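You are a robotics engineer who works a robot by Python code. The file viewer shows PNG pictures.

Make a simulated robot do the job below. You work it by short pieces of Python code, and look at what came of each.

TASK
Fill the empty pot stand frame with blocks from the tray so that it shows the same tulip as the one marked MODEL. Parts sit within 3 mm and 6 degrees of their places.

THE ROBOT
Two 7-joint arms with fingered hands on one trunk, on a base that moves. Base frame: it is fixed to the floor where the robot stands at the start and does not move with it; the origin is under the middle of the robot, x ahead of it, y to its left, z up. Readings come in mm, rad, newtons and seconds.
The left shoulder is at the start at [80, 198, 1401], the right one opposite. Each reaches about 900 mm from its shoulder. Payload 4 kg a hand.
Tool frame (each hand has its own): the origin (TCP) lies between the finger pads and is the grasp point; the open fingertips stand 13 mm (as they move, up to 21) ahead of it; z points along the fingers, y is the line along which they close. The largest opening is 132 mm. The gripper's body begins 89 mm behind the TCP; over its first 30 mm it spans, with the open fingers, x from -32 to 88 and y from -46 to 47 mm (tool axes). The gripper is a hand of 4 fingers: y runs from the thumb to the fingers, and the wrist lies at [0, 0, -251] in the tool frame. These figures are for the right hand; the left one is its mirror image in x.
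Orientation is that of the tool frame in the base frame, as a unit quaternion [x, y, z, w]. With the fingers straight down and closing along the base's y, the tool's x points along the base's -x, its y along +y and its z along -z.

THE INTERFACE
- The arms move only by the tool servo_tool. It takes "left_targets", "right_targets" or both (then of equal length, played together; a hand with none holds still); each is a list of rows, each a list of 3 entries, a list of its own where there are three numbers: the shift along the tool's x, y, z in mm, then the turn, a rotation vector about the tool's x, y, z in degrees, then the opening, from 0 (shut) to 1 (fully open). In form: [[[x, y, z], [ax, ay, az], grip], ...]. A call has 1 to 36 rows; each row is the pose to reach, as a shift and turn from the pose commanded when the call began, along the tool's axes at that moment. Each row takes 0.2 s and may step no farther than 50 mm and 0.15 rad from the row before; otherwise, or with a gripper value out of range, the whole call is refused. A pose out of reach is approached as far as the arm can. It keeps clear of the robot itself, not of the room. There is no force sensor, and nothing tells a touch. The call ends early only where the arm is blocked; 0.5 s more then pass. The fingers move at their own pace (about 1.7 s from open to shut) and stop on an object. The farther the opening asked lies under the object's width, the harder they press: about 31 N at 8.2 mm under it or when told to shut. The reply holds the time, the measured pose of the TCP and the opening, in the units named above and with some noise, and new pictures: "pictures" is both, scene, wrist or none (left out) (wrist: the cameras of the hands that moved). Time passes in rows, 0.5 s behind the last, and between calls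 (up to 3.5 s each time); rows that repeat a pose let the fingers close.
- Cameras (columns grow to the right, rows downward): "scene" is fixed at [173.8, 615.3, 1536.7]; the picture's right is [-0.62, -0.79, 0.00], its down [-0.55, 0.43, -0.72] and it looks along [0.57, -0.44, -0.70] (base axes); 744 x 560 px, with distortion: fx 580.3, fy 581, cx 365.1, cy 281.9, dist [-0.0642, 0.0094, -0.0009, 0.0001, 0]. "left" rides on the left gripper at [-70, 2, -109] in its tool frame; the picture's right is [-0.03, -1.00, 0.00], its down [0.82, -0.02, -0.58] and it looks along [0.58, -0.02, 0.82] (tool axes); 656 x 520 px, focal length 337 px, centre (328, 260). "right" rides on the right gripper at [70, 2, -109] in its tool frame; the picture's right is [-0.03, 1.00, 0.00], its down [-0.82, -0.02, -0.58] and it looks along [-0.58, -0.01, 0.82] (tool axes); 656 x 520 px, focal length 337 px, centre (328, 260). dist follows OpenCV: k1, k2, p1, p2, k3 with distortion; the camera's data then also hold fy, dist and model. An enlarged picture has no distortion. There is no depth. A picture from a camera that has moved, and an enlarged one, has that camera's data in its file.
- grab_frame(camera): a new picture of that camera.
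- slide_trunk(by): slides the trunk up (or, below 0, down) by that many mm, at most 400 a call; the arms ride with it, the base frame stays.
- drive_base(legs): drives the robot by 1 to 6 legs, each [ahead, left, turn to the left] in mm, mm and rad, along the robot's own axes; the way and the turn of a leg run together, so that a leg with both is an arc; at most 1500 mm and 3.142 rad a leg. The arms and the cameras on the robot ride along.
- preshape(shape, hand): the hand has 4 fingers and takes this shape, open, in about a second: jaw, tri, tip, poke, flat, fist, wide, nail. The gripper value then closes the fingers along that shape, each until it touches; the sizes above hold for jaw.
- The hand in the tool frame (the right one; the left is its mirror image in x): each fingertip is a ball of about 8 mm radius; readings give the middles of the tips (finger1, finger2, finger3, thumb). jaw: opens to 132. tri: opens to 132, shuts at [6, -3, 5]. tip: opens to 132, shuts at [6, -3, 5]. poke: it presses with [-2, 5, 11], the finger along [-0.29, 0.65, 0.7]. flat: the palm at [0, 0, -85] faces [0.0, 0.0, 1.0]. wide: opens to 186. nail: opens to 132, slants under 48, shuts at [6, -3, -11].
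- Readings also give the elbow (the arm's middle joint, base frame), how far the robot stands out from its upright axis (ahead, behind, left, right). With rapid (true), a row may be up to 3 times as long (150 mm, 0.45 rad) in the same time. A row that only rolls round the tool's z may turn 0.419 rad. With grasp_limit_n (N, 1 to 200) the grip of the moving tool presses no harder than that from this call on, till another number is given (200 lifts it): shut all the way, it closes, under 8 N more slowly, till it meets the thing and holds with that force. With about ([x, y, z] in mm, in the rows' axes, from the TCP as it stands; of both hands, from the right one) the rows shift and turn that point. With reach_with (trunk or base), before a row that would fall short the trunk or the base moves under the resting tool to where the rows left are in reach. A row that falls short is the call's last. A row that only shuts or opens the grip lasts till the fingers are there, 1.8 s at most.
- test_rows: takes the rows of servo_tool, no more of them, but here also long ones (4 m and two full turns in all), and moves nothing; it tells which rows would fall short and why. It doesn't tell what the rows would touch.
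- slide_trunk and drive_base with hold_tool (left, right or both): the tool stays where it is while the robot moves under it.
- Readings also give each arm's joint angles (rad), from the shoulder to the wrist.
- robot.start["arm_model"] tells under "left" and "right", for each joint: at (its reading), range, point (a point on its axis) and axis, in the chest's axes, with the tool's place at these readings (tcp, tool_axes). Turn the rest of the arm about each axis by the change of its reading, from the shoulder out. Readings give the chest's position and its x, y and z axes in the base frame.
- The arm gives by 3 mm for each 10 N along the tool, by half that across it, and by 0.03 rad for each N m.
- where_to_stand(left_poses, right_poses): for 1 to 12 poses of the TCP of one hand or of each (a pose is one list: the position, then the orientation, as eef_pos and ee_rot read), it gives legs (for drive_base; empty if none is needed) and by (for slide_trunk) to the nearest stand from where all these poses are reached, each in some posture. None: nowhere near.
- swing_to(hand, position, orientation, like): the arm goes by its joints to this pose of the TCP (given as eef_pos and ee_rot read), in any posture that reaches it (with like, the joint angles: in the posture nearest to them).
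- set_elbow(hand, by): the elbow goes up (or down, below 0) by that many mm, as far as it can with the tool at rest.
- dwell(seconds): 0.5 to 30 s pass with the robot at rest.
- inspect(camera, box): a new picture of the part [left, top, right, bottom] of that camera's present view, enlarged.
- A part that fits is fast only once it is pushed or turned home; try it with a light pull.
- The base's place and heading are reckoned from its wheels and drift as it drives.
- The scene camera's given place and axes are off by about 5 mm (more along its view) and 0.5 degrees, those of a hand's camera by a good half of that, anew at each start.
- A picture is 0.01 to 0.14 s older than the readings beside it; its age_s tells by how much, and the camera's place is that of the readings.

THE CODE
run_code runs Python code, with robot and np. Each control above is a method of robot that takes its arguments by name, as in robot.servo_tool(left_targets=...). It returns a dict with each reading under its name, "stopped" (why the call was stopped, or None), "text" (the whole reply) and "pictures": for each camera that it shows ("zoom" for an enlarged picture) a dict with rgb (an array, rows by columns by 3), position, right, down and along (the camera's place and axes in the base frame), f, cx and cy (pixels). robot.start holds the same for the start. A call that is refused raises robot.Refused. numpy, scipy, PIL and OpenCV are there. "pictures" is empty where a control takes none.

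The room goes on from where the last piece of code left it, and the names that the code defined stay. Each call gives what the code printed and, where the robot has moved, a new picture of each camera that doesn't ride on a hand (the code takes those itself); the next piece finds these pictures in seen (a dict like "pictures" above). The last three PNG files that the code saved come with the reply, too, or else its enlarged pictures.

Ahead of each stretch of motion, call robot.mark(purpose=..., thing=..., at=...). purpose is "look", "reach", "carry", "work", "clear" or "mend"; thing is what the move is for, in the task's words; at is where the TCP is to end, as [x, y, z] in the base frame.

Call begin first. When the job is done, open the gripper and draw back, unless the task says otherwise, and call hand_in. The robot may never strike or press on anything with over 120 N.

Request:
begin()

```text
The code runs in /workdir/runs/start0.
time: 0.0
left_eef_pos: [358.0, 150.8, 984.5]
left_ee_rot: [0.0, 1.0, 0.0, -0.001]
left_width: 131.9
left_shape: jaw
left_fingertips: [[-17.9, 73.6, 5.0], [17.8, 74.3, 4.4], [17.3, -73.7, 4.9], [-18.2, -75.3, 5.0]]
left_joint angles: [-0.168, -0.792, 1.25, 1.525, 2.063, 2.618, -2.482]
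left_elbow: [68.1, 200.8, 1149.2]
right_eef_pos: [369.0, -124.2, 1047.2]
right_ee_rot: [0.0, 1.0, 0.0, 0.0]
right_width: 131.7
right_shape: jaw
right_fingertips: [[18.8, 74.6, 5.2], [-16.8, 73.5, 5.8], [-18.0, -74.8, 5.5], [18.1, -74.6, 6.0]]
right_joint angles: [-0.248, -0.864, 1.58, 1.344, 1.854, 2.854, 0.531]
right_elbow: [86.6, -195.5, 1188.0]
trunk travel left (down, up): [-810.0, 30.0]
robot x, y, heading: [-1.1, -1.8, -0.002]
stands out: [453.0, 275.0, 279.0, 295.0]
chest position: [1.6, 0.2, 1401.0]
chest axes: [[1.0, 0.0, -0.0009], [0.0, 1.0, 0.0], [0.0009, 0.0, 1.0]]
at 0 s; pictures: scene
```

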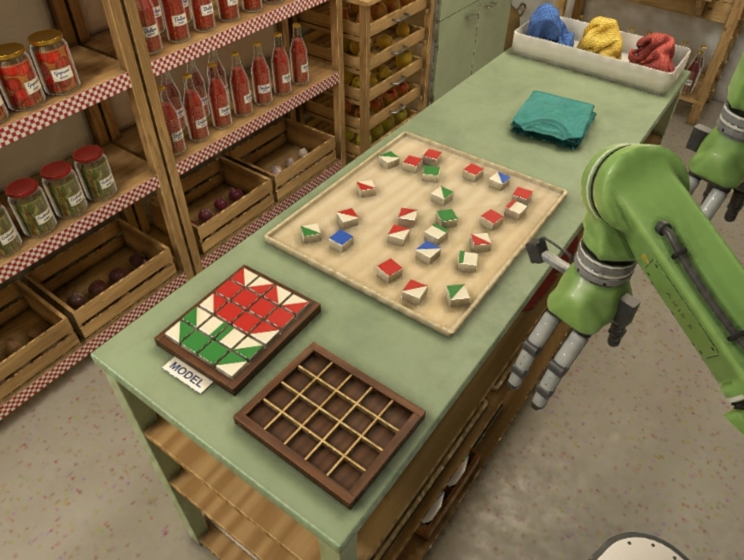

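```python
from PIL import Image
import json
print(robot.start.keys())
print(robot.start['arm_model'])
r=robot.inspect(camera='scene', box=[140,250,340,410])
print(r['text'])
Image.fromarray(r['pictures']['zoom']['rgb']).save('model.png')
print({k:v for k,v in r['pictures']['zoom'].items() if k!='rgb'})
zm=r['pictures']['zoom']
r=robot.inspect(camera='scene', box=[255,120,575,345])
zt=r['pictures']['zoom']
Image.fromarray(zt['rgb']).save('tray.png')
r=robot.inspect(camera='scene', box=[225,335,435,515])
zf=r['pictures']['zoom']
Image.fromarray(zf['rgb']).save('frame.png')
```

```text
dict_keys(['stopped', 'text', 'time', 'left_eef_pos', 'left_ee_rot', 'left_width', 'left_shape', 'left_fingertips', 'left_joint angles', 'left_elbow', 'right_eef_pos', 'right_ee_rot', 'right_width', 'right_shape', 'right_fingertips', 'right_joint angles', 'right_elbow', 'trunk travel left (down, up)', 'robot x, y, heading', 'stands out', 'chest position', 'chest axes', 'pictures', 'arm_model'])
{'left': {'at': [-0.1679, -0.79203, 1.24966, 1.52472, 2.06263, 2.61852, -2.48203], 'range': [[-1.8675, 1.8675], [-1.15192, 2.16421], [-0.45379, 1.65806], [0.03491, 2.56563], [-2.86234, 2.86234], [-2.86234, 2.86234], [-3.00197, 3.00197]], 'point': [[78.7, 197.5, 100.3], [78.8, 197.5, 0.2], [-39.0, 217.5, -117.8], [66.1, 199.7, -252.5], [168.6, 182.3, -246.4], [356.0, 150.5, -163.2], [356.1, 150.5, -233.2]], 'axis': [[-0.0009, 0.0, 1.0], [-0.1672, -0.9859, -0.0002], [-0.1672, -0.9859, -0.0002], [-0.1672, -0.9859, -0.0002], [-0.9032, 0.1532, -0.4008], [-0.6851, 0.5308, 0.4989], [-0.0015, 0.0005, 1.0]], 'slides': [False, False, False, False, False, False, False], 'tcp': [356.4, 150.4, -414.5], 'tool_axes': [[-1.0, -0.0001, -0.0015], [-0.0001, 1.0, -0.0004], [0.0015, -0.0005, -1.0]]}, 'right': {'at': [-0.24801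, -0.86376, 1.57917, 1.34338, 1.85284, 2.85379, 0.53006], 'range': [[-1.8675, 1.8675], [-1.15192, 2.16421], [-0.45379, 1.65806], [0.03491, 2.56563], [-2.86234, 2.86234], [-2.86234, 2.86234], [-3.00197, 3.00197]], 'point': [[78.7, -197.6, 100.2], [78.8, -197.6, 0.2], [-44.9, -228.9, -109.0], [88.3, -195.2, -212.0], [188.3, -169.9, -198.0], [365.8, -124.9, -100.5], [365.9, -124.9, -170.5]], 'axis': [[0.0009, 0.0, -1.0], [0.2455, -0.9694, 0.0002], [0.2455, -0.9694, 0.0002], [0.2455, -0.9694, 0.0002], [0.8558, 0.2168, 0.4697], [0.7476, 0.4378, -0.4994], [0.0011, 0.0, -1.0]], 'slides': [False, False, False, False, False, False, False], 'tcp': [366.1, -124.9, -351.8], 'tool_axes': [[-1.0, 0.0, -0.001], [0.0, 1.0, 0.0], [0.0011, 0.0, -1.0]]}}
3.49 times; it has an f, cx and cy of its own
{'position': array([ 173.8,  615.3, 1536.7]), 'right': array([-0.6159, -0.7878,  0.    ]), 'down': array([-0.5477,  0.4282, -0.7188]), 'along': array([ 0.5663, -0.4427, -0.6952]), 'f': 2023.8, 'cx': 813.5, 'cy': 111.9, 'age_s': 0.092}
at 0 s; pictures: model.png, tray.png, frame.png
```

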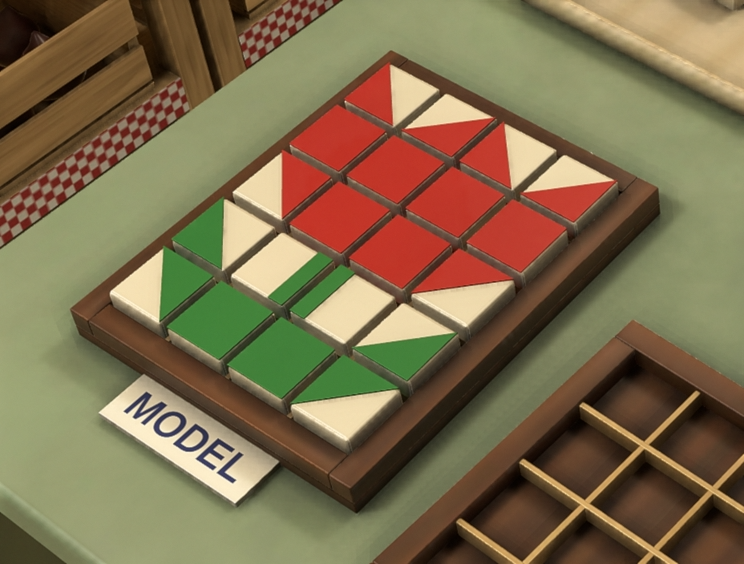

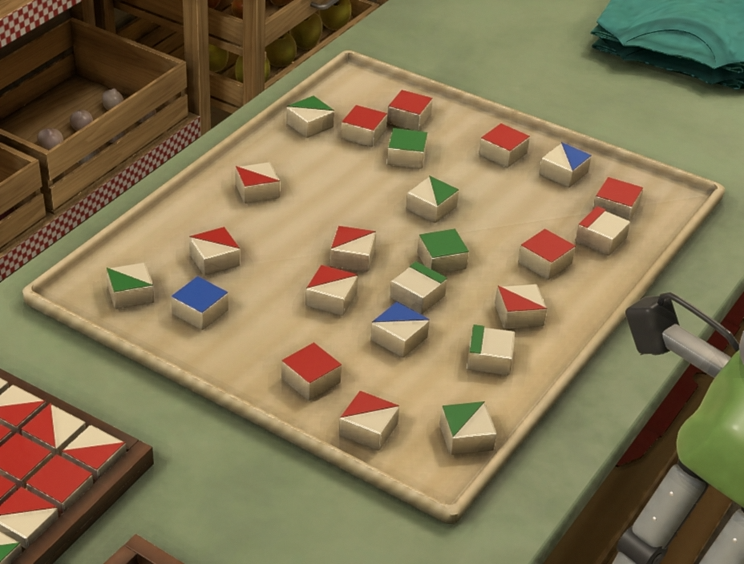

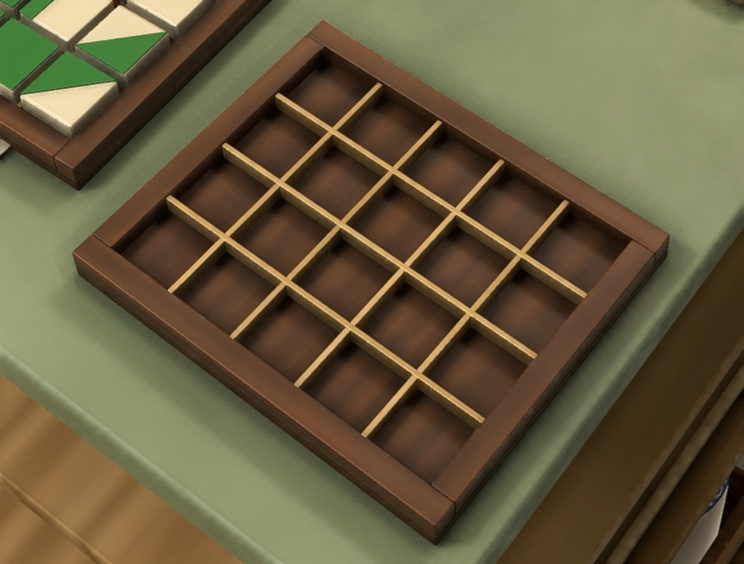

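```python
import pickle
P={}
for c in ['left','right','scene']:
    r=robot.grab_frame(camera=c)
    P[c]=r['pictures'][c]
    print(c,{k:v for k,v in P[c].items() if k!='rgb'})
    Image.fromarray(P[c]['rgb']).save(c+'0.png')
```

```text
left {'position': array([ 429.2,  153.2, 1093.2]), 'right': array([ 2.460e-02, -9.997e-01, -5.000e-04]), 'down': array([-0.8167, -0.0203,  0.5767]), 'along': array([-0.5765, -0.0138, -0.817 ]), 'f': 337.0, 'cx': 328.0, 'cy': 260.0, 'age_s': 0.065}
right {'position': array([ 297.7, -122.9, 1155.1]), 'right': array([2.610e-02, 9.997e-01, 2.000e-04]), 'down': array([ 0.8172, -0.0215,  0.5759]), 'along': array([ 0.5757, -0.0148, -0.8175]), 'f': 337.0, 'cx': 328.0, 'cy': 260.0, 'age_s': 0.08}
scene {'position': array([ 173.8,  615.3, 1536.7]), 'right': array([-0.6159, -0.7878,  0.    ]), 'down': array([-0.5477,  0.4282, -0.7188]), 'along': array([ 0.5663, -0.4427, -0.6952]), 'f': 580.3, 'cx': 365.1, 'cy': 281.9, 'fy': 581.0, 'dist': array([-0.0642,  0.0094, -0.0009,  0.0001,  0.    ]), 'model': 'radial', 'age_s': 0.092}
at 0 s; pictures: left0.png, right0.png, scene0.png
```

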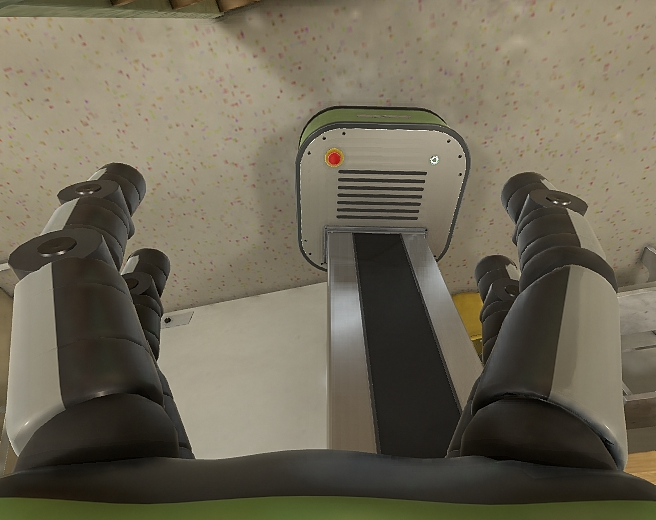

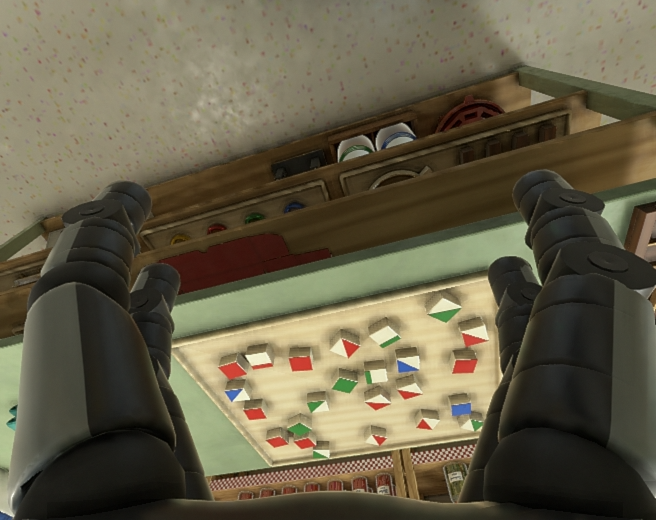

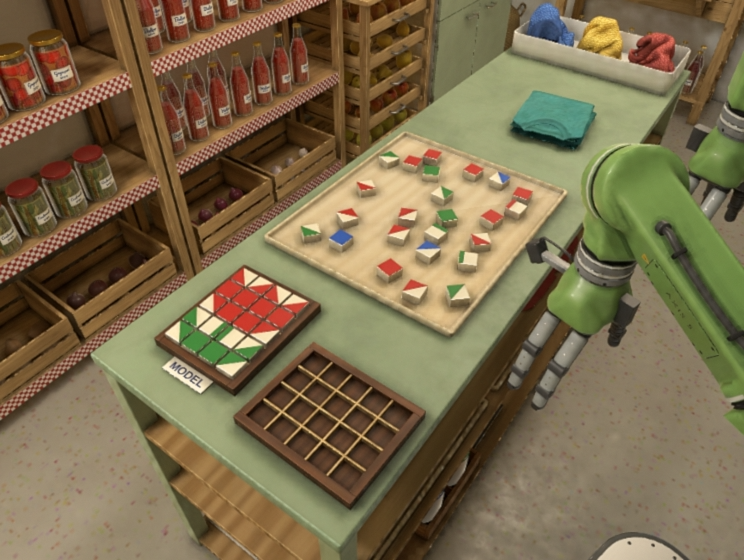

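```python
import cv2
from scipy.spatial.transform import Rotation as Rot
def ray(p,u,v):
    if 'dist' in p:
        K=np.array([[p['f'],0,p['cx']],[0,p['fy'],p['cy']],[0,0,1.]])
        x,y=cv2.undistortPoints(np.array([[[u,v]]],float),K,np.array(p['dist']))[0,0]
    else:
        x,y=(u-p['cx'])/p['f'],(v-p['cy'])/p['f']
    d=p['right']*x+p['down']*y+p['along']
    return np.array(p['position'],float),d/np.linalg.norm(d)
def onz(p,u,v,z):
    o,d=ray(p,u,v); return o+d*(z-o[2])/d[2]
def proj(p,X):
    X=np.asarray(X,float); D=X-p['position']
    x=D@p['right']; y=D@p['down']; z=D@p['along']
    x=x/z;y=y/z
    if 'dist' in p:
        k1,k2,p1,p2,k3=p['dist']; r2=x*x+y*y; s=1+k1*r2+k2*r2**2+k3*r2**3
        x,y=x*s+2*p1*x*y+p2*(r2+2*x*x), y*s+p1*(r2+2*y*y)+2*p2*x*y
    return np.stack([x*p['f']+p['cx'],y*p.get('fy',p['f'])+p['cy']],-1)
def tri(rays):
    A=np.zeros((3,3));b=np.zeros(3)
    for o,d in rays:
        M=np.eye(3)-np.outer(d,d);A+=M;b+=M@o
    X=np.linalg.solve(A,b)
    return X,[np.linalg.norm(np.cross(X-o,d)) for o,d in rays]
def ortho(p,x0,x1,y0,y1,z,s=2.):
    # image: up = +x, left = +y
    xs=x1-(np.arange(int((x1-x0)*s))+.5)/s; ys=y1-(np.arange(int((y1-y0)*s))+.5)/s
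    X=np.stack([np.repeat(xs[:,None],len(ys),1),np.repeat(ys[None],len(xs),0),np.full((len(xs),len(ys)),z)],-1)
    uv=proj(p,X).astype(np.float32)
    return cv2.remap(np.ascontiguousarray(p['rgb']),uv[...,0],uv[...,1],cv2.INTER_CUBIC)
r=robot.inspect(camera='right', box=[200,275,510,480])
zr=r['pictures']['zoom']; Image.fromarray(zr['rgb']).save('zr.png')
print(zr['rgb'].shape,{k:v for k,v in zr.items() if k!='rgb'})
print(zt['rgb'].shape)
```

```text
(520, 656, 3) {'position': array([ 297.7, -122.9, 1155.1]), 'right': array([2.610e-02, 9.997e-01, 2.000e-04]), 'down': array([ 0.8172, -0.0215,  0.5759]), 'along': array([ 0.5757, -0.0148, -0.8175]), 'f': 713.1, 'cx': 270.9, 'cy': 11.4, 'age_s': 0.08}
(564, 744, 3)
at 0 s; pictures: zr.png
```

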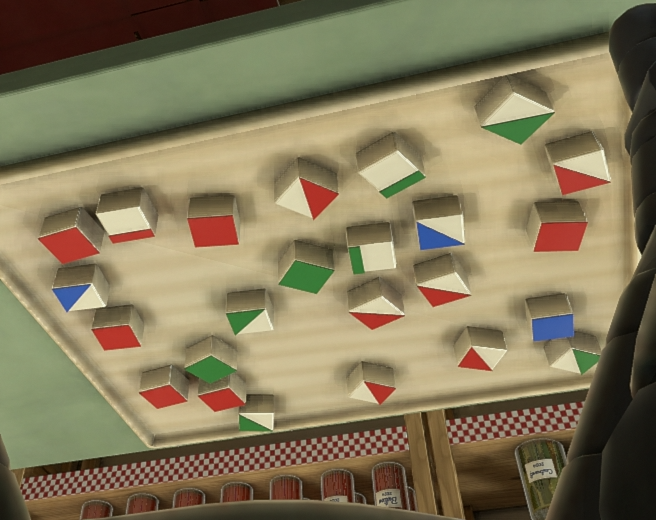

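```python
a=[(311,362),(546,245),(619,191),(503,137),(409,102),(364,118),(408,141),(443,243),(200,294)]
b=[(560,237),(213,233),(70,248),(117,336),(163,395),(221,398),(210,368),(305,278),(553,327)]
for pa,pb in zip(a,b):
    X,e=tri([ray(zt,*pa),ray(zr,*pb)]); print(X.round(1),np.round(e,1))
```

```text
[770.8  90.1 803.6] [3.5 3.5]
[ 766.8 -181.8  796.6] [2.9 2.9]
[ 782.9 -298.8  796.1] [2.6 2.6]
[ 918.7 -282.1  792.4] [3.1 3.1]
[1023.8 -251.3  793.6] [2.9 2.9]
[1028.  -193.1  795.1] [2.8 2.8]
[ 969.2 -199.5  795.7] [2.5 2.5]
[ 824.6 -108.9  798.6] [2.7 2.7]
[896.1 109.8 803.5] [3.2 3.2]
at 0 s; pictures: none, as the robot has not moved
```

```python
def grid(img,x0,x1,y0,y1,s,step=50):
    img=img.copy()
    for x in range(int(np.ceil(x0/step))*step,int(x1)+1,step):
        v=int((x1-x)*s); cv2.line(img,(0,v),(8,v),(255,255,0),1); cv2.putText(img,str(x),(10,v+4),0,0.4,(255,255,0),1)
    for y in range(int(np.ceil(y0/step))*step,int(y1)+1,step):
        u=int((y1-y)*s); cv2.line(img,(u,0),(u,8),(255,255,0),1); cv2.putText(img,str(y),(u-12,20),0,0.4,(255,255,0),1)
    return img
img=ortho(P['scene'],400,1200,-500,700,800,1.)
Image.fromarray(grid(img,400,1200,-500,700,1.)).save('top.png')
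img=ortho(zt,600,1150,-400,250,798,1.8)
Image.fromarray(grid(img,600,1150,-400,250,1.8)).save('toptray.png')
```

```text
at 0 s; pictures: top.png, toptray.png
```

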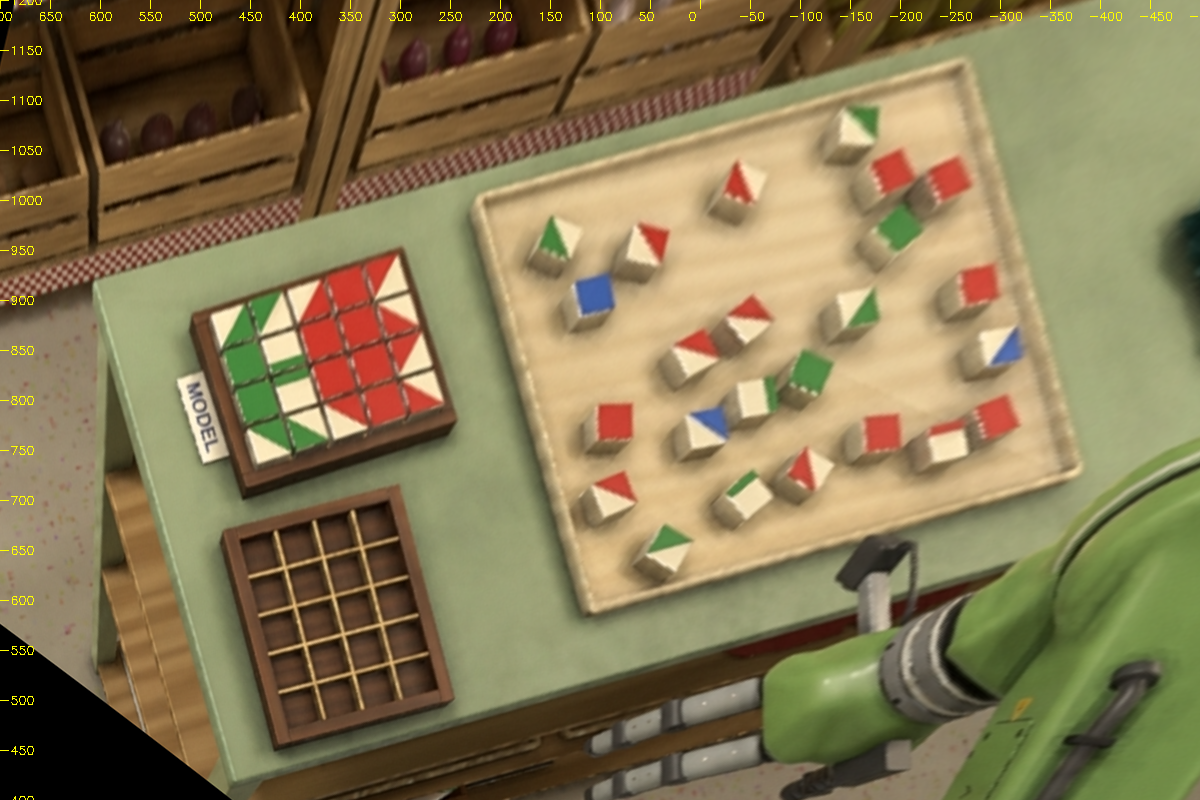

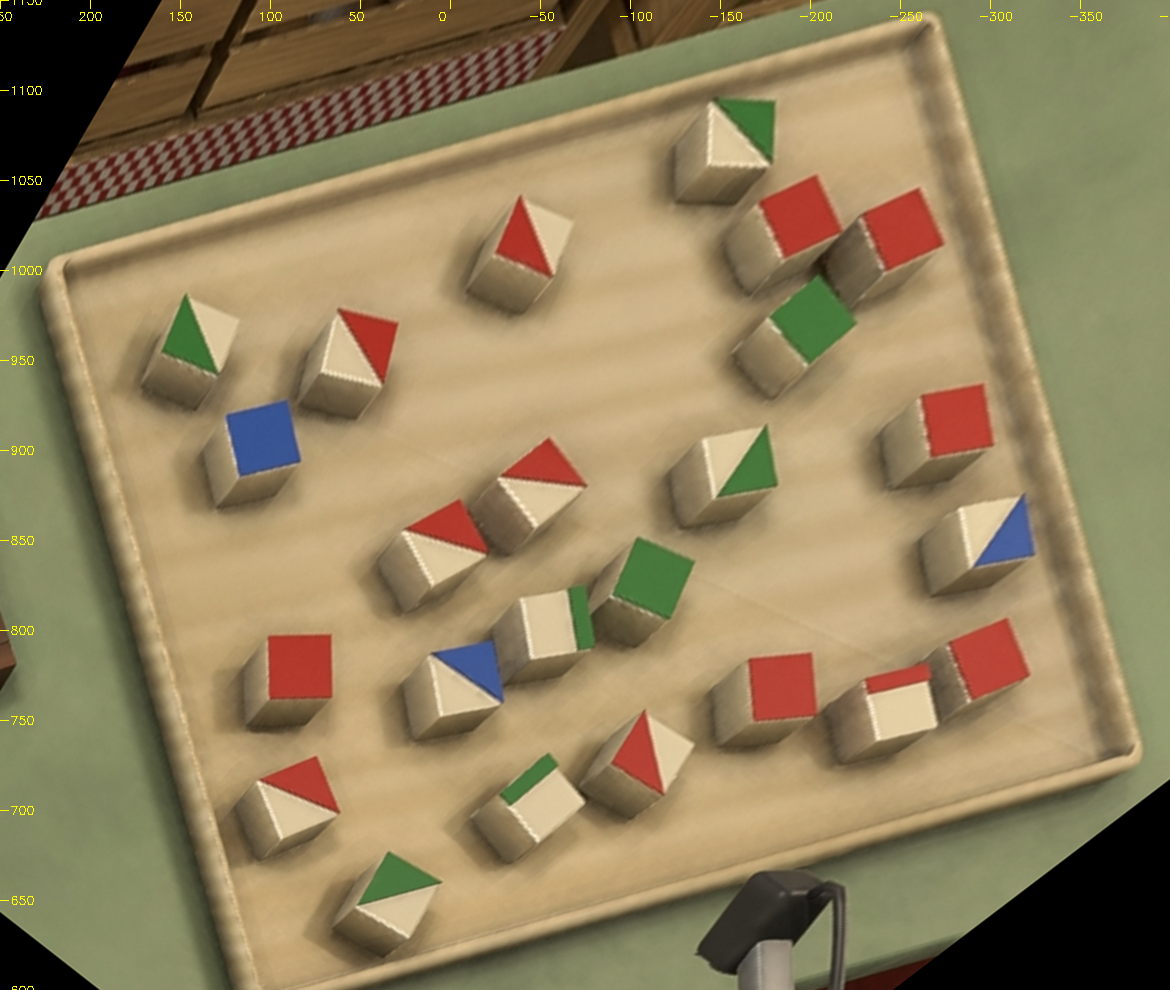

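```python
Z={}
for n,box in dict(f1=[270,338,370,413],m1=[190,325,290,400],b1=[372,252,478,315]).items():
    Z[n]=robot.inspect(camera='scene', box=box)['pictures']['zoom']
    Image.fromarray(Z[n]['rgb']).resize((1488,1128),Image.BICUBIC).save(n+'.png'); print(Z[n]['rgb'].shape,Z[n]['f'])
```

```text
(564, 744, 3) 4294.0
(564, 744, 3) 4257.5
(564, 744, 3) 4061.0
at 0 s; pictures: f1.png, m1.png, b1.png
```

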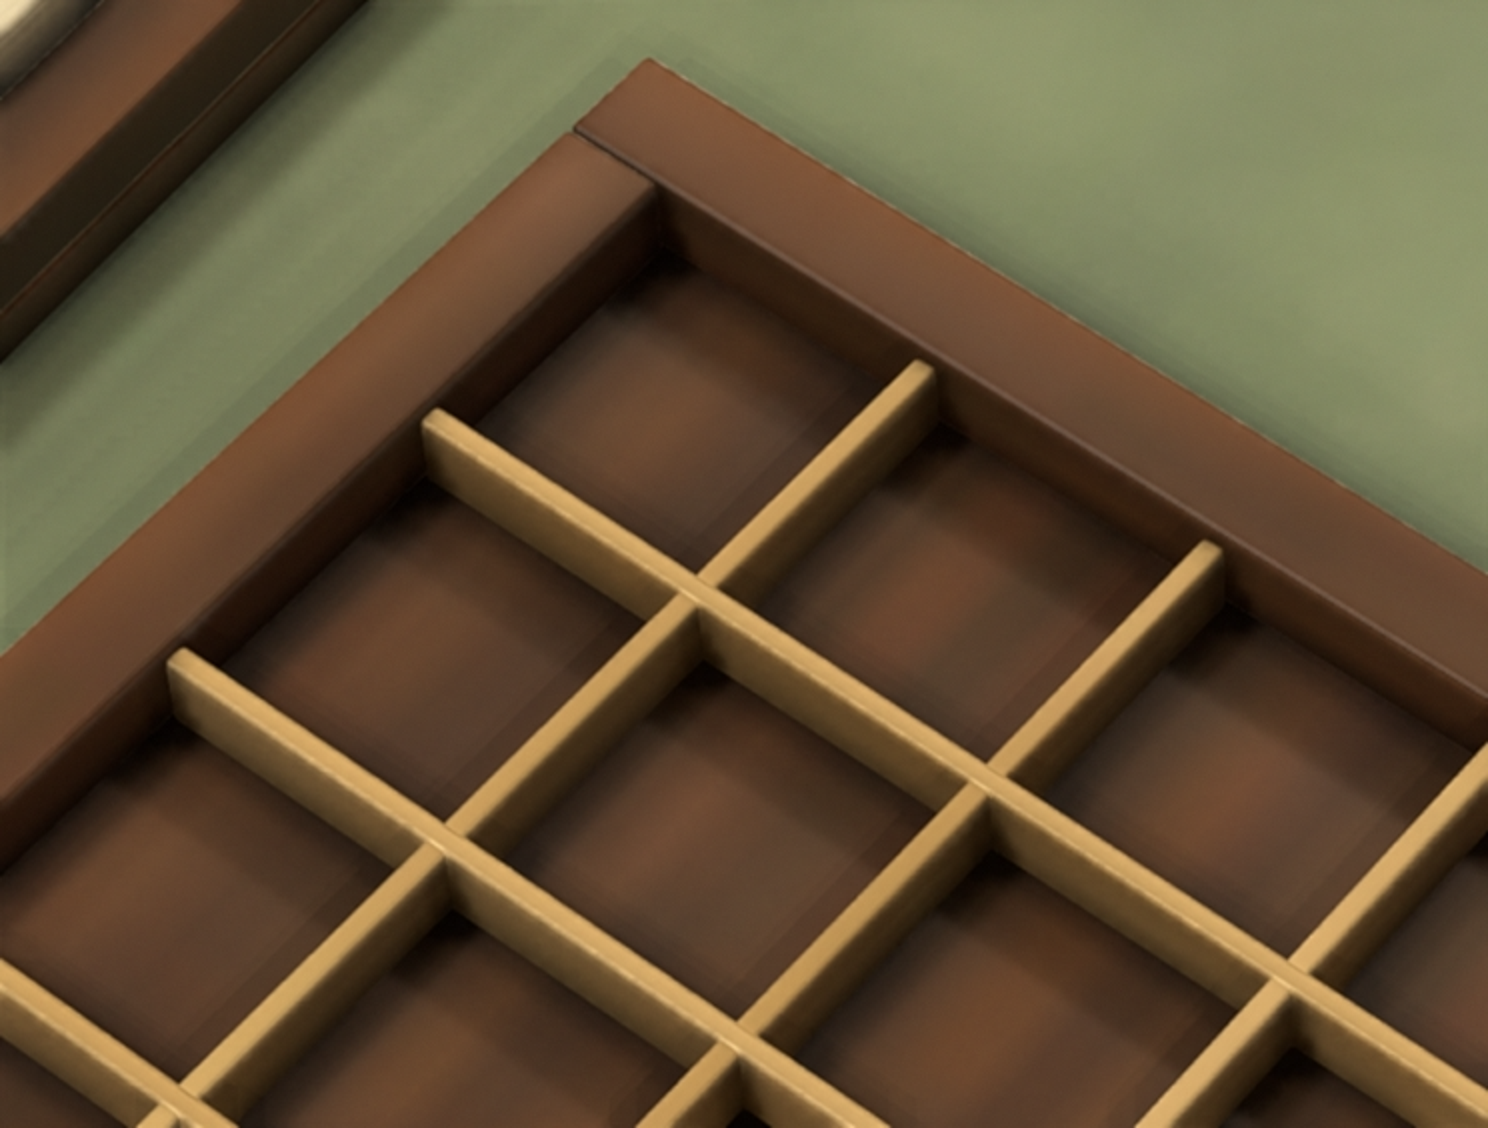

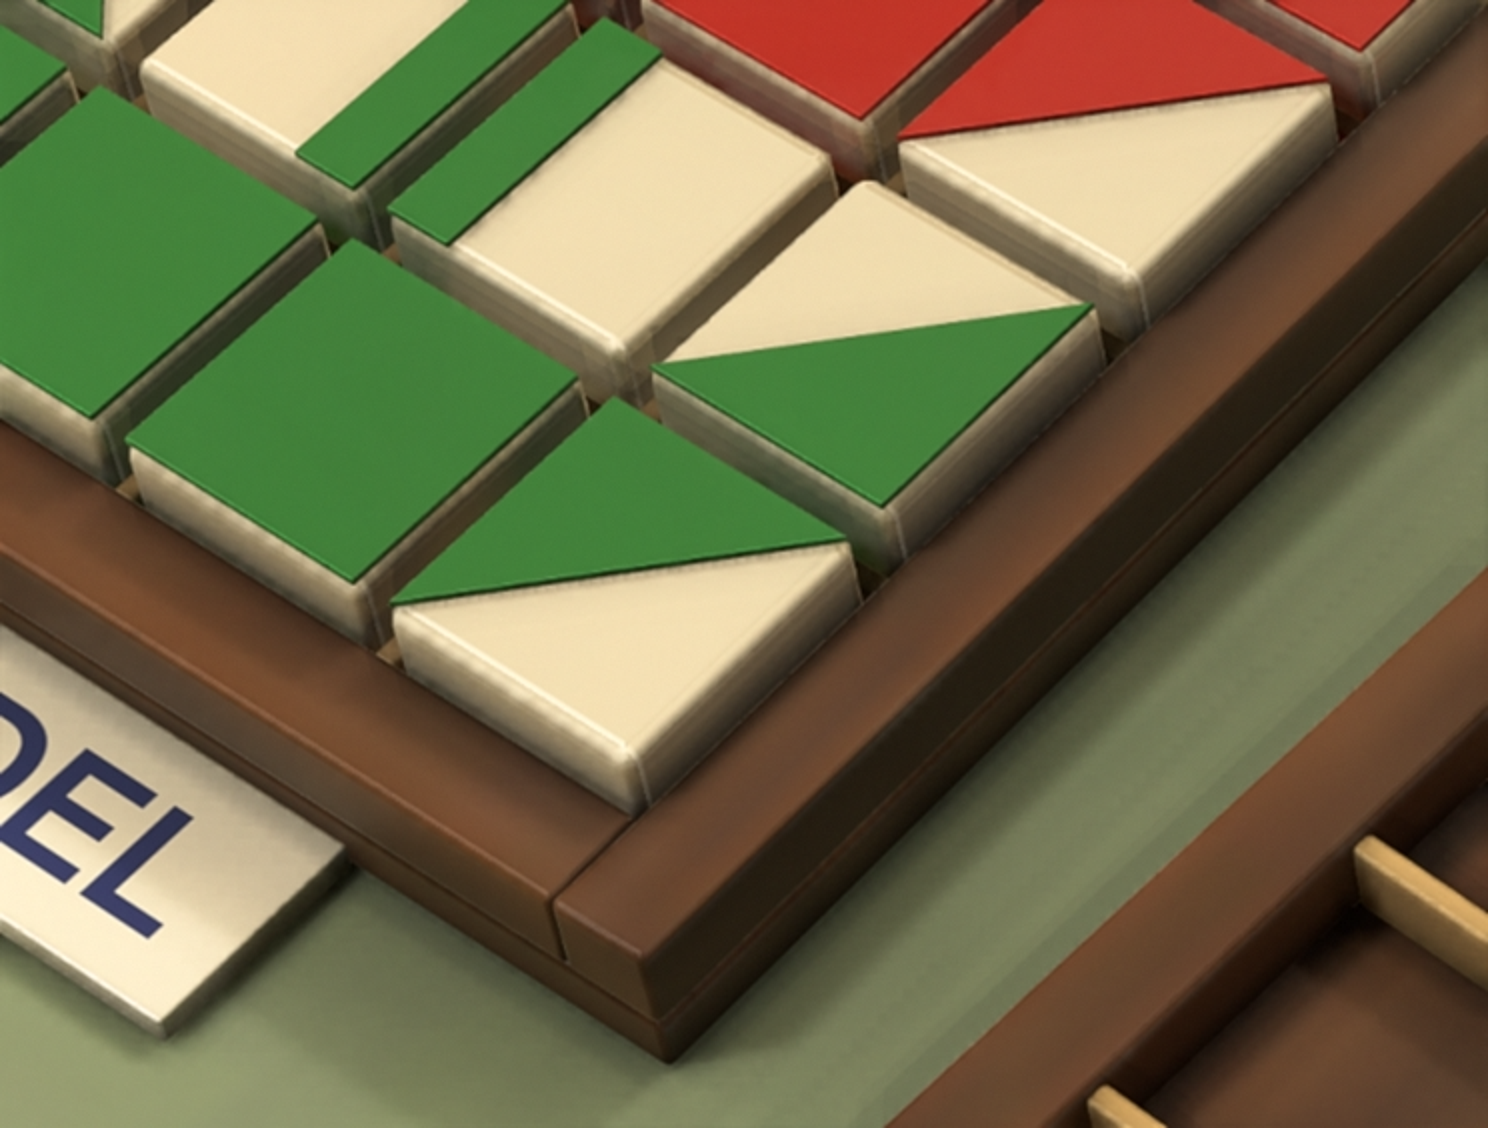

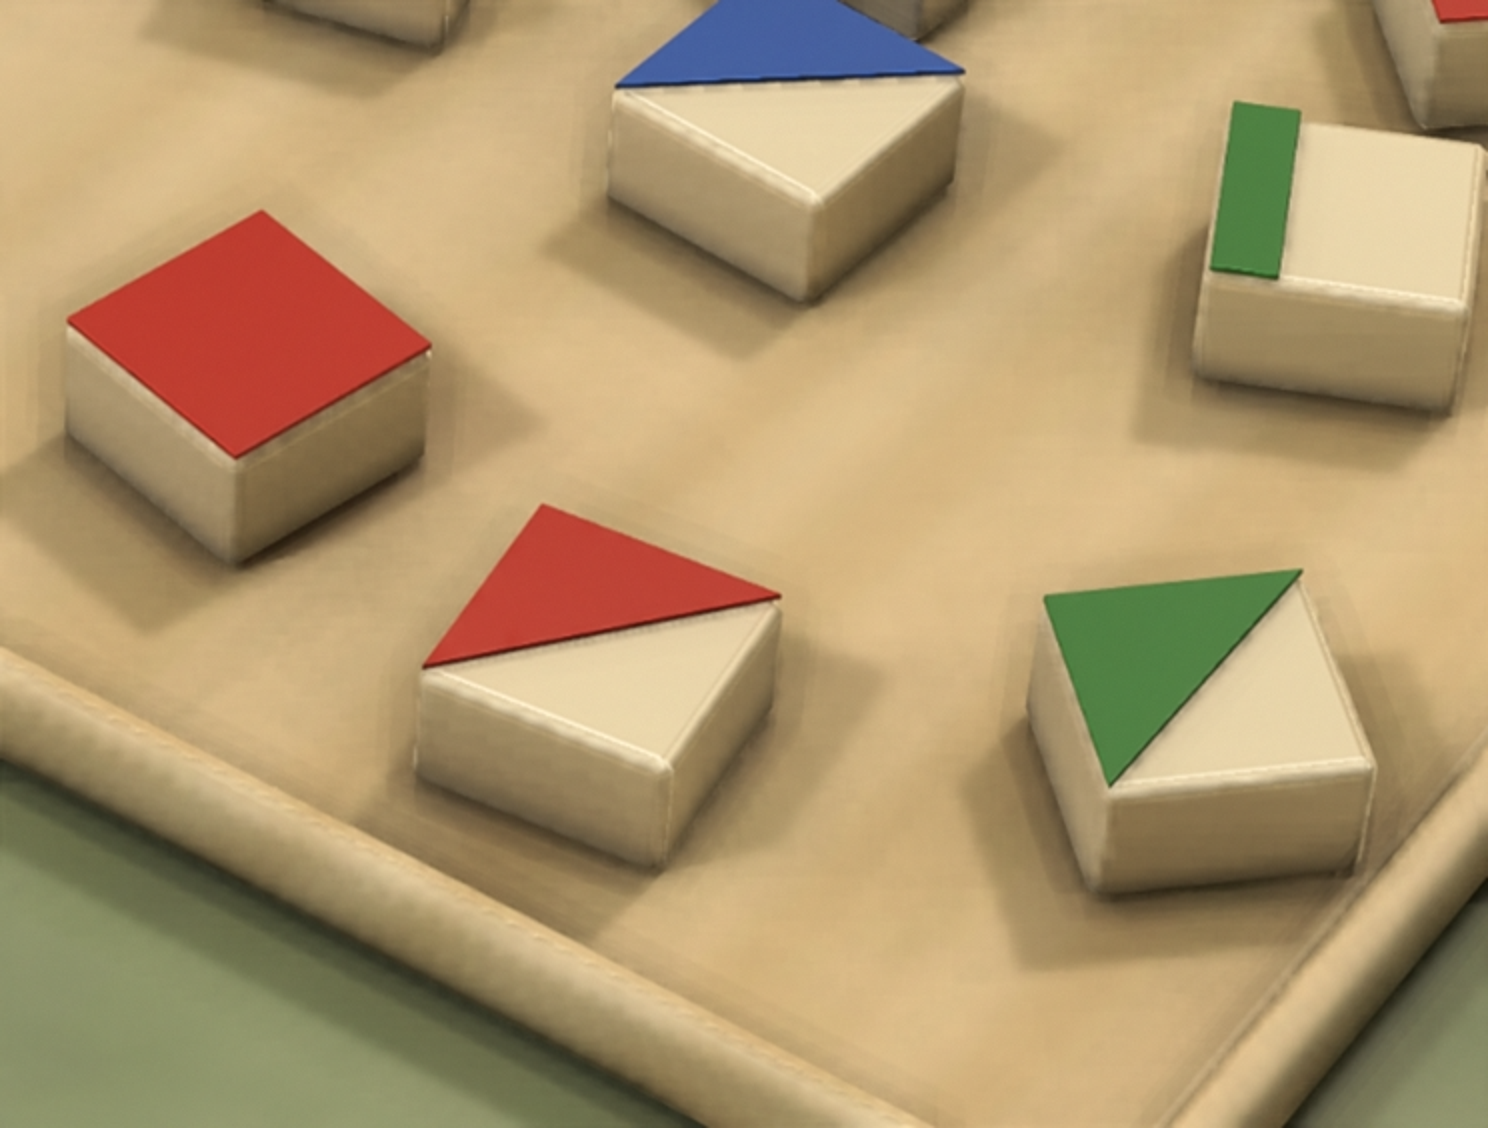

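```python
def h(p,top,bot,z):
    T=onz(p,top[0]/2-.25,top[1]/2-.25,z); o,d=ray(p,bot[0]/2-.25,bot[1]/2-.25)
    X,e=tri([(T,np.array([0,0,1.])),(o,d)]); return round(z-X[2],1)
def pt(p,uv,z): return onz(p,uv[0]/2-.25,uv[1]/2-.25,z)
zb=800
c=[pt(Z['b1'],q,zb) for q in [(262,210),(431,345),(236,456),(68,320)]]
print('block sides',[np.linalg.norm(c[i]-c[(i+1)%4]).round(2) for i in range(4)])
print('block h',h(Z['b1'],(236,456),(236,566),zb),h(Z['b1'],(1110,785),(1100,897),zb))
c=[pt(Z['m1'],q,zb) for q in [(352,238),(578,376),(352,580),(126,440)]]
print('model sides',[np.linalg.norm(c[i]-c[(i+1)%4]).round(2) for i in range(4)])
print('pitch',np.linalg.norm(pt(Z['m1'],(352,580),zb)-pt(Z['m1'],(91,415),zb)))
print('proud',h(Z['m1'],(630,750),(640,815),zb))
print('rim',h(Z['m1'],(641,955),(658,1022),zb-10),h(Z['m1'],(641,955),(668,1063),zb-10))
zf_=790
q=[pt(Z['f1'],q,zf_) for q in [(697,587),(988,780),(1292,977),(443,838),(738,1036),(180,1098)]]
print('cell pitch',np.linalg.norm(q[0]-q[1]),np.linalg.norm(q[1]-q[2]),np.linalg.norm(q[0]-q[3]),np.linalg.norm(q[3]-q[5]))
print('rib h',h(Z['f1'],(697,600),(703,662),zf_),h(Z['f1'],(422,422),(428,478),zf_))
print('rib w',np.linalg.norm(pt(Z['f1'],(916,360),zf_)-pt(Z['f1'],(936,372),zf_)))
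```

```text
block sides [np.float64(34.78), np.float64(34.37), np.float64(34.35), np.float64(34.75)]
block h 20.2 20.4
model sides [np.float64(35.07), np.float64(34.57), np.float64(34.51), np.float64(34.89)]
pitch 40.28919367142134
proud 11.2
rim 12.1 19.6
cell pitch 40.528302712755334 40.33994561621459 40.44899295404919 39.79951025991749
rib h 11.1 9.9
rib w 2.7954204174838133
at 0 s; pictures: none, as the robot has not moved
```

```python
Z['base']=robot.inspect(camera='left', box=[260,80,510,280])['pictures']['zoom']
Image.fromarray(Z['base']['rgb']).save('base.png')
Z['base2']=robot.inspect(camera='scene', box=[380,290,744,560])['pictures']['zoom']
Image.fromarray(Z['base2']['rgb']).save('base2.png')
Z['leg']=robot.inspect(camera='right', box=[380,30,656,250])['pictures']['zoom']
Image.fromarray(Z['leg']['rgb']).save('leg.png')
```

```text
at 0 s; pictures: base.png, base2.png, leg.png
```

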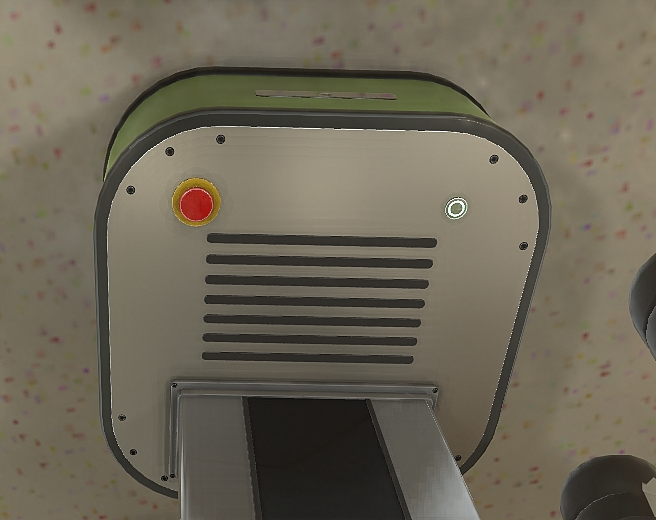

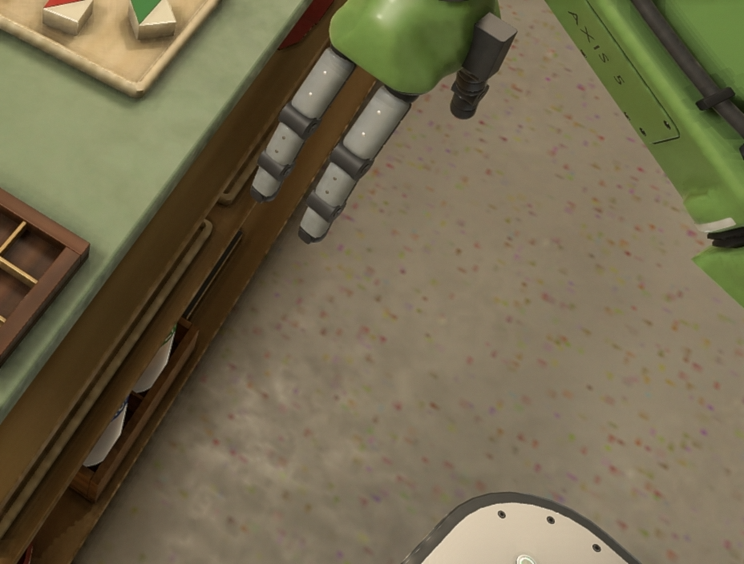

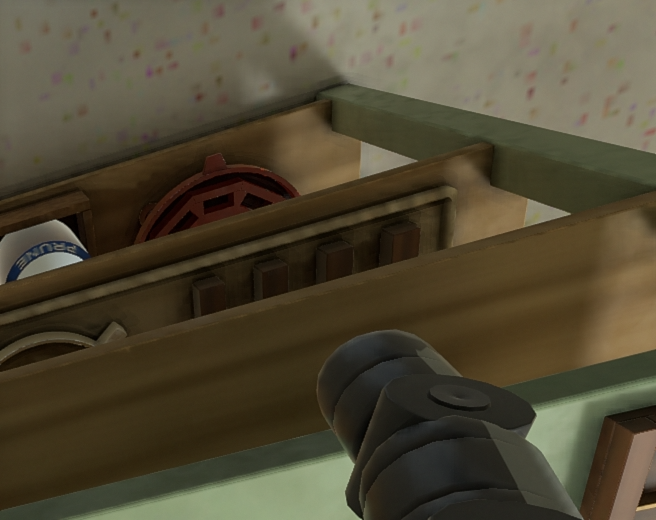

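```python
for pa,pb in [((456,208),(526,562)),((494,159),(501,514)),((523,199),(550,520)),((523,246),(597,548))]:
    X,e=tri([ray(Z['base'],*pa),ray(Z['base2'],*pb)]); print(X.round(),np.round(e,1))
zbt=X[2]
for q in [(330,110),(200,108),(130,135),(97,200),(95,300),(100,430),(470,116),(530,152),(550,205),(530,320),(500,430)]:
    print(q,onz(Z['base'],*q,zbt).round())
print('bumper',[onz(Z['base'],*q,40).round() for q in [(320,68),(200,67),(140,92),(105,160),(440,74)]])
print('leg foot',onz(Z['leg'],320,92,0).round(),onz(Z['leg'],345,85,0).round())
for q in [(352,512),(440,390),(520,275),(92,354),(300,210)]:
    print('edge',onz(P['scene'],*q,772).round())
for q in [(200,305),(480,236),(620,198),(5,352)]:
    print('edge r',onz(P['right'],*q,772).round())
```

```text
[ 161. -112.  281.] [0. 0.]
[ 205. -139.  274.] [0.6 0.6]
[ 169. -175.  274.] [0.4 0.4]
[ 123. -188.  273.] [0.5 0.5]
(330, 110) [243.  15. 273.]
(200, 108) [242. 131. 273.]
(130, 135) [218. 193. 273.]
(97, 200) [158. 225. 273.]
(95, 300) [ 56. 230. 273.]
(100, 430) [-100.  229.  273.]
(470, 116) [ 241. -110.  273.]
(530, 152) [ 212. -171.  273.]
(550, 205) [ 164. -203.  273.]
(530, 320) [  45. -214.  273.]
(500, 430) [ -89. -215.  273.]
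bumper [array([234.,  -7.,  40.]), array([232., 126.,  40.]), array([204., 193.,  40.]), array([128., 234.,  40.]), array([ 232., -142.,   40.])]
leg foot [426. 431.   0.] [419. 460.   0.]
edge [455. 418. 772.]
edge [528. 187. 772.]
edge [ 628. -119.  772.]
edge [944. 604. 772.]
edge [1061.  102.  772.]
edge r [ 647. -328.  772.]
edge r [534.  72. 772.]
edge r [484. 232. 772.]
edge r [ 747. -691.  772.]
at 0 s; pictures: none, as the robot has not moved
```

```python
Z['leg2']=robot.inspect(camera='right', box=[0,170,240,360])['pictures']['zoom']
Image.fromarray(Z['leg2']['rgb']).save('leg2.png')
img=ortho(P['right'],250,950,-900,600,0,0.8)
Image.fromarray(grid(img,250,950,-900,600,0.8,100)).save('floor.png')
img=ortho(P['right'],400,1200,-500,700,772,1.)
img2=ortho(P['scene'],400,1200,-500,700,772,1.)
Image.fromarray(grid((img//2+img2//2),400,1200,-500,700,1.)).save('top.png')
```

```text
at 0 s; pictures: leg2.png, floor.png, top.png
```

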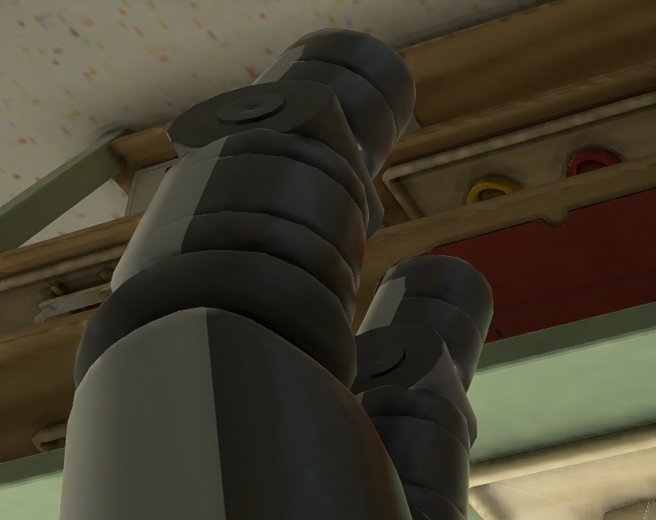

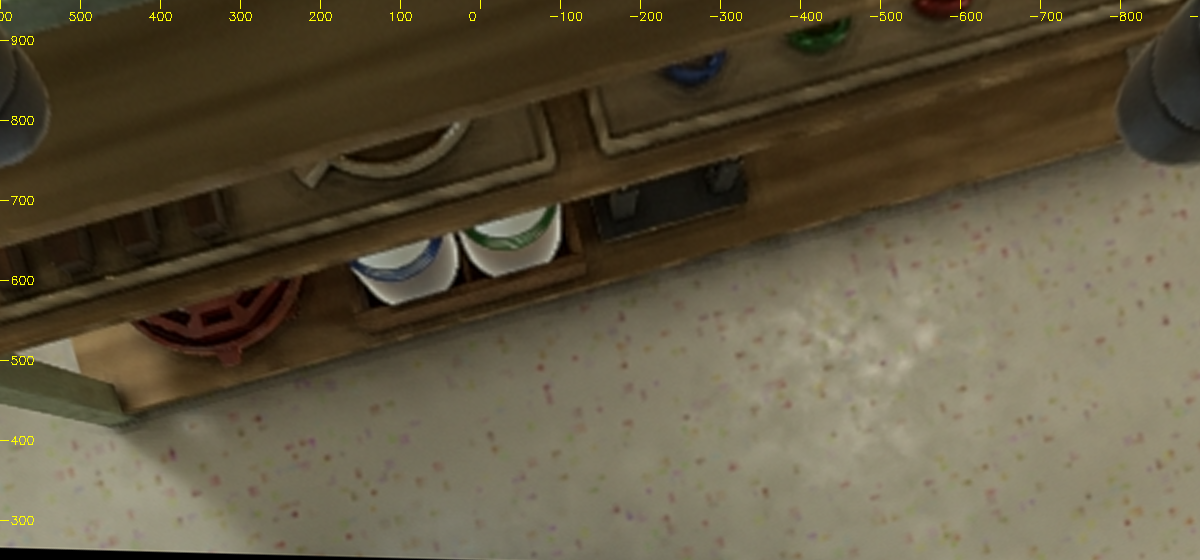

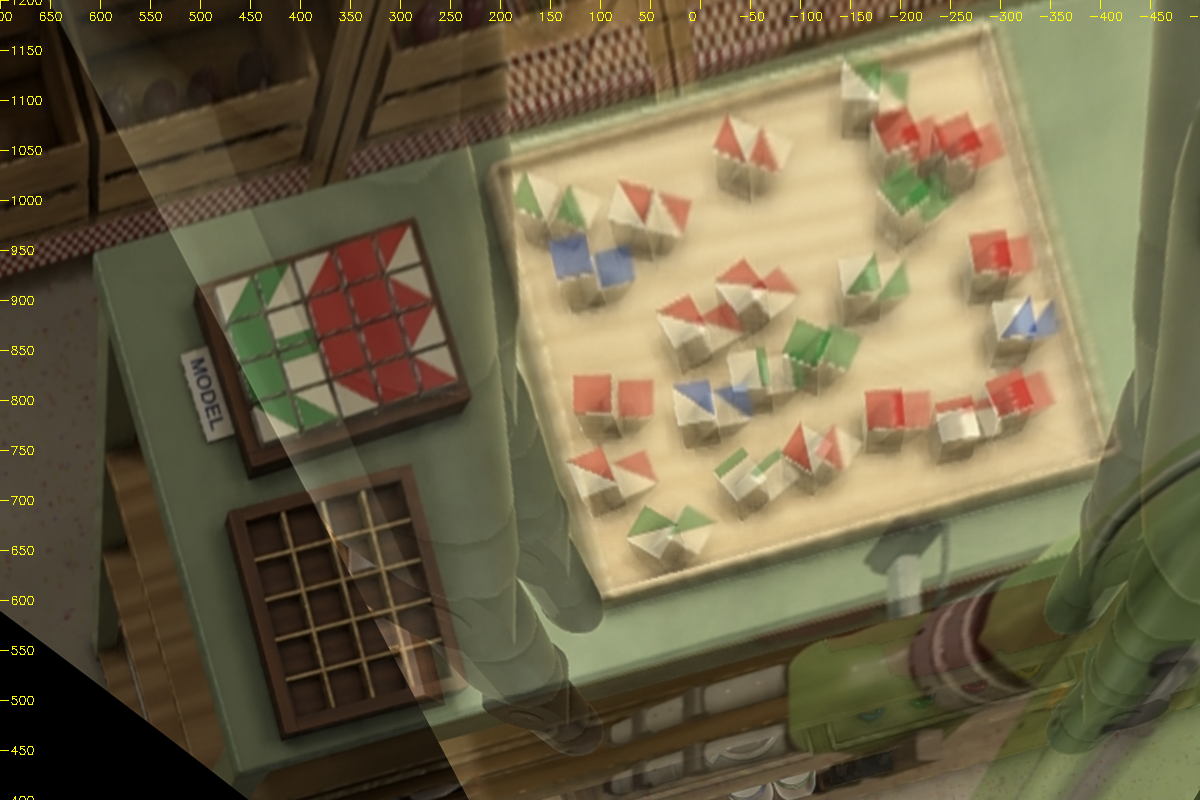

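```python
f1=onz(Z['leg'],320,92,0); f2=onz(Z['leg2'],128,130,0); print(f1,f2,np.degrees(np.arctan2(f2[0]-f1[0],f1[1]-f2[1])))
AM=robot.start['arm_model']['right']
q0=np.array(AM['at']); PT=np.array(AM['point']); AX=np.array(AM['axis']); AX/=np.linalg.norm(AX,axis=1)[:,None]
RNG=np.array(AM['range']); T0=np.eye(4); T0[:3,:3]=Rot.from_matrix(np.array(AM['tool_axes']).T).as_matrix(); T0[:3,3]=AM['tcp']
def rod(a,t):
    K=np.array([[0,-a[2],a[1]],[a[2],0,-a[0]],[-a[1],a[0],0]]); return np.eye(3)+np.sin(t)*K+(1-np.cos(t))*K@K
def fk(q,full=False):
    T=np.eye(4); pts=[];axs=[]
    for i in range(7):
        pts.append(T[:3,:3]@PT[i]+T[:3,3]); axs.append(T[:3,:3]@AX[i])
        E=np.eye(4); E[:3,:3]=rod(AX[i],q[i]-q0[i]); E[:3,3]=PT[i]-E[:3,:3]@PT[i]; T=T@E
    return (T@T0,np.array(pts),np.array(axs)) if full else T@T0
def ik(T,q,it=100):
    q=q.copy()
    for k in range(it):
        F,p,a=fk(q,True)
        e=np.r_[T[:3,3]-F[:3,3],300*Rot.from_matrix(T[:3,:3]@F[:3,:3].T).as_rotvec()]
        if np.linalg.norm(e)<0.05: break
        J=np.vstack([np.cross(a,F[:3,3]-p).T,300*a.T])
        free=np.ones(7,bool)
        for _ in range(3):
            Jf=J*free; dq=Jf.T@np.linalg.solve(Jf@Jf.T+25*np.eye(6),e)
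            bad=((q>=RNG[:,1]-1e-6)&(dq>0))|((q<=RNG[:,0]+1e-6)&(dq<0))
            if not bad.any(): break
            free&=~bad
        dq*=min(1,0.2/max(1e-9,np.abs(dq).max())); q=np.clip(q+dq,RNG[:,0],RNG[:,1])
    return q,np.linalg.norm(e)
def Rz(a): return Rot.from_euler('z',a,degrees=True).as_matrix()
RD=np.diag([-1.,1,-1])
def pose(p,yaw,lean=0):
    T=np.eye(4);T[:3,:3]=Rz(yaw)@RD@Rot.from_euler('y',lean,degrees=True).as_matrix();T[:3,3]=p;return T
for dz in [100,150,200,250]:
    out=[]
    for d in [200,230,260,300,400,500,560,590,610,625]:
        q,e=ik(pose([79+d,-198,-dz-251],0),q0); out.append((d,round(e,1),q[1:].round(2).tolist()))
    print(dz); [print('  ',o) for o in out]
```

```text
[425.75969924 431.17730127   0.        ] [  882.4527368  -1220.63607452     0.        ] 15.455046717656344
100
   (200, np.float64(11.1), [-1.15, 1.35, 1.89, 1.84, 2.86, 0.27])
   (230, np.float64(0.0), [-1.15, 1.54, 1.67, 1.86, 2.84, 0.29])
   (260, np.float64(0.0), [-1.07, 1.62, 1.49, 1.92, 2.78, 0.35])
   (300, np.float64(0.0), [-0.88, 1.62, 1.29, 1.92, 2.79, 0.34])
   (400, np.float64(0.0), [-0.34, 1.45, 0.92, 1.96, 2.74, 0.39])
   (500, np.float64(0.0), [0.21, 1.03, 0.73, 2.08, 2.59, 0.51])
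   (560, np.float64(0.0), [0.56, 0.69, 0.64, 2.21, 2.43, 0.64])
   (590, np.float64(0.0), [0.75, 0.49, 0.58, 2.3, 2.3, 0.73])
   (610, np.float64(0.0), [0.91, 0.33, 0.51, 2.37, 2.19, 0.8])
   (625, np.float64(0.0), [1.07, 0.18, 0.44, 2.43, 2.08, 0.86])
150
   (200, np.float64(0.0), [-1.09, 1.2, 1.87, 2.05, 2.64, 0.47])
   (230, np.float64(0.0), [-1.0, 1.27, 1.73, 2.03, 2.66, 0.46])
   (260, np.float64(0.0), [-0.9, 1.3, 1.6, 2.02, 2.67, 0.45])
   (300, np.float64(0.0), [-0.74, 1.31, 1.43, 2.01, 2.68, 0.44])
   (400, np.float64(0.0), [-0.29, 1.18, 1.08, 2.07, 2.61, 0.5])
   (500, np.float64(0.0), [0.21, 0.85, 0.84, 2.2, 2.44, 0.63])
   (560, np.float64(0.0), [0.55, 0.56, 0.69, 2.32, 2.26, 0.75])
   (590, np.float64(0.0), [0.76, 0.38, 0.58, 2.41, 2.13, 0.83])
   (610, np.float64(0.0), [0.94, 0.22, 0.49, 2.47, 2.01, 0.9])
   (625, np.float64(0.0), [1.15, 0.01, 0.37, 2.55, 1.86, 0.98])
200
   (200, np.float64(0.0), [-0.93, 0.92, 1.92, 2.18, 2.47, 0.61])
   (230, np.float64(0.0), [-0.85, 0.98, 1.8, 2.16, 2.5, 0.58])
   (260, np.float64(0.0), [-0.76, 1.01, 1.68, 2.14, 2.52, 0.57])
   (300, np.float64(0.0), [-0.62, 1.03, 1.53, 2.14, 2.52, 0.57])
   (400, np.float64(0.0), [-0.22, 0.94, 1.19, 2.19, 2.46, 0.62])
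   (500, np.float64(0.0), [0.24, 0.67, 0.89, 2.32, 2.28, 0.74])
   (560, np.float64(0.0), [0.58, 0.42, 0.69, 2.43, 2.09, 0.86])
   (590, np.float64(0.0), [0.81, 0.24, 0.55, 2.51, 1.94, 0.94])
   (610, np.float64(0.0), [1.05, 0.02, 0.39, 2.6, 1.76, 1.02])
   (625, np.float64(9.4), [1.14, -0.13, 0.47, 2.6, 1.76, 1.03])
250
   (200, np.float64(0.0), [-0.82, 0.7, 1.92, 2.32, 2.27, 0.75])
   (230, np.float64(0.0), [-0.74, 0.75, 1.81, 2.3, 2.31, 0.72])
   (260, np.float64(0.0), [-0.65, 0.78, 1.71, 2.28, 2.33, 0.71])
   (300, np.float64(0.0), [-0.52, 0.8, 1.57, 2.28, 2.34, 0.7])
   (400, np.float64(0.0), [-0.16, 0.73, 1.24, 2.32, 2.28, 0.74])
   (500, np.float64(0.0), [0.29, 0.51, 0.9, 2.43, 2.1, 0.86])
   (560, np.float64(0.0), [0.64, 0.27, 0.64, 2.54, 1.88, 0.97])
   (590, np.float64(0.0), [0.95, 0.03, 0.42, 2.63, 1.68, 1.06])
   (610, np.float64(13.2), [1.1, -0.16, 0.42, 2.67, 1.61, 1.1])
   (625, np.float64(25.9), [1.1, -0.16, 0.43, 2.67, 1.62, 1.1])
at 0 s; pictures: none, as the robot has not moved
```

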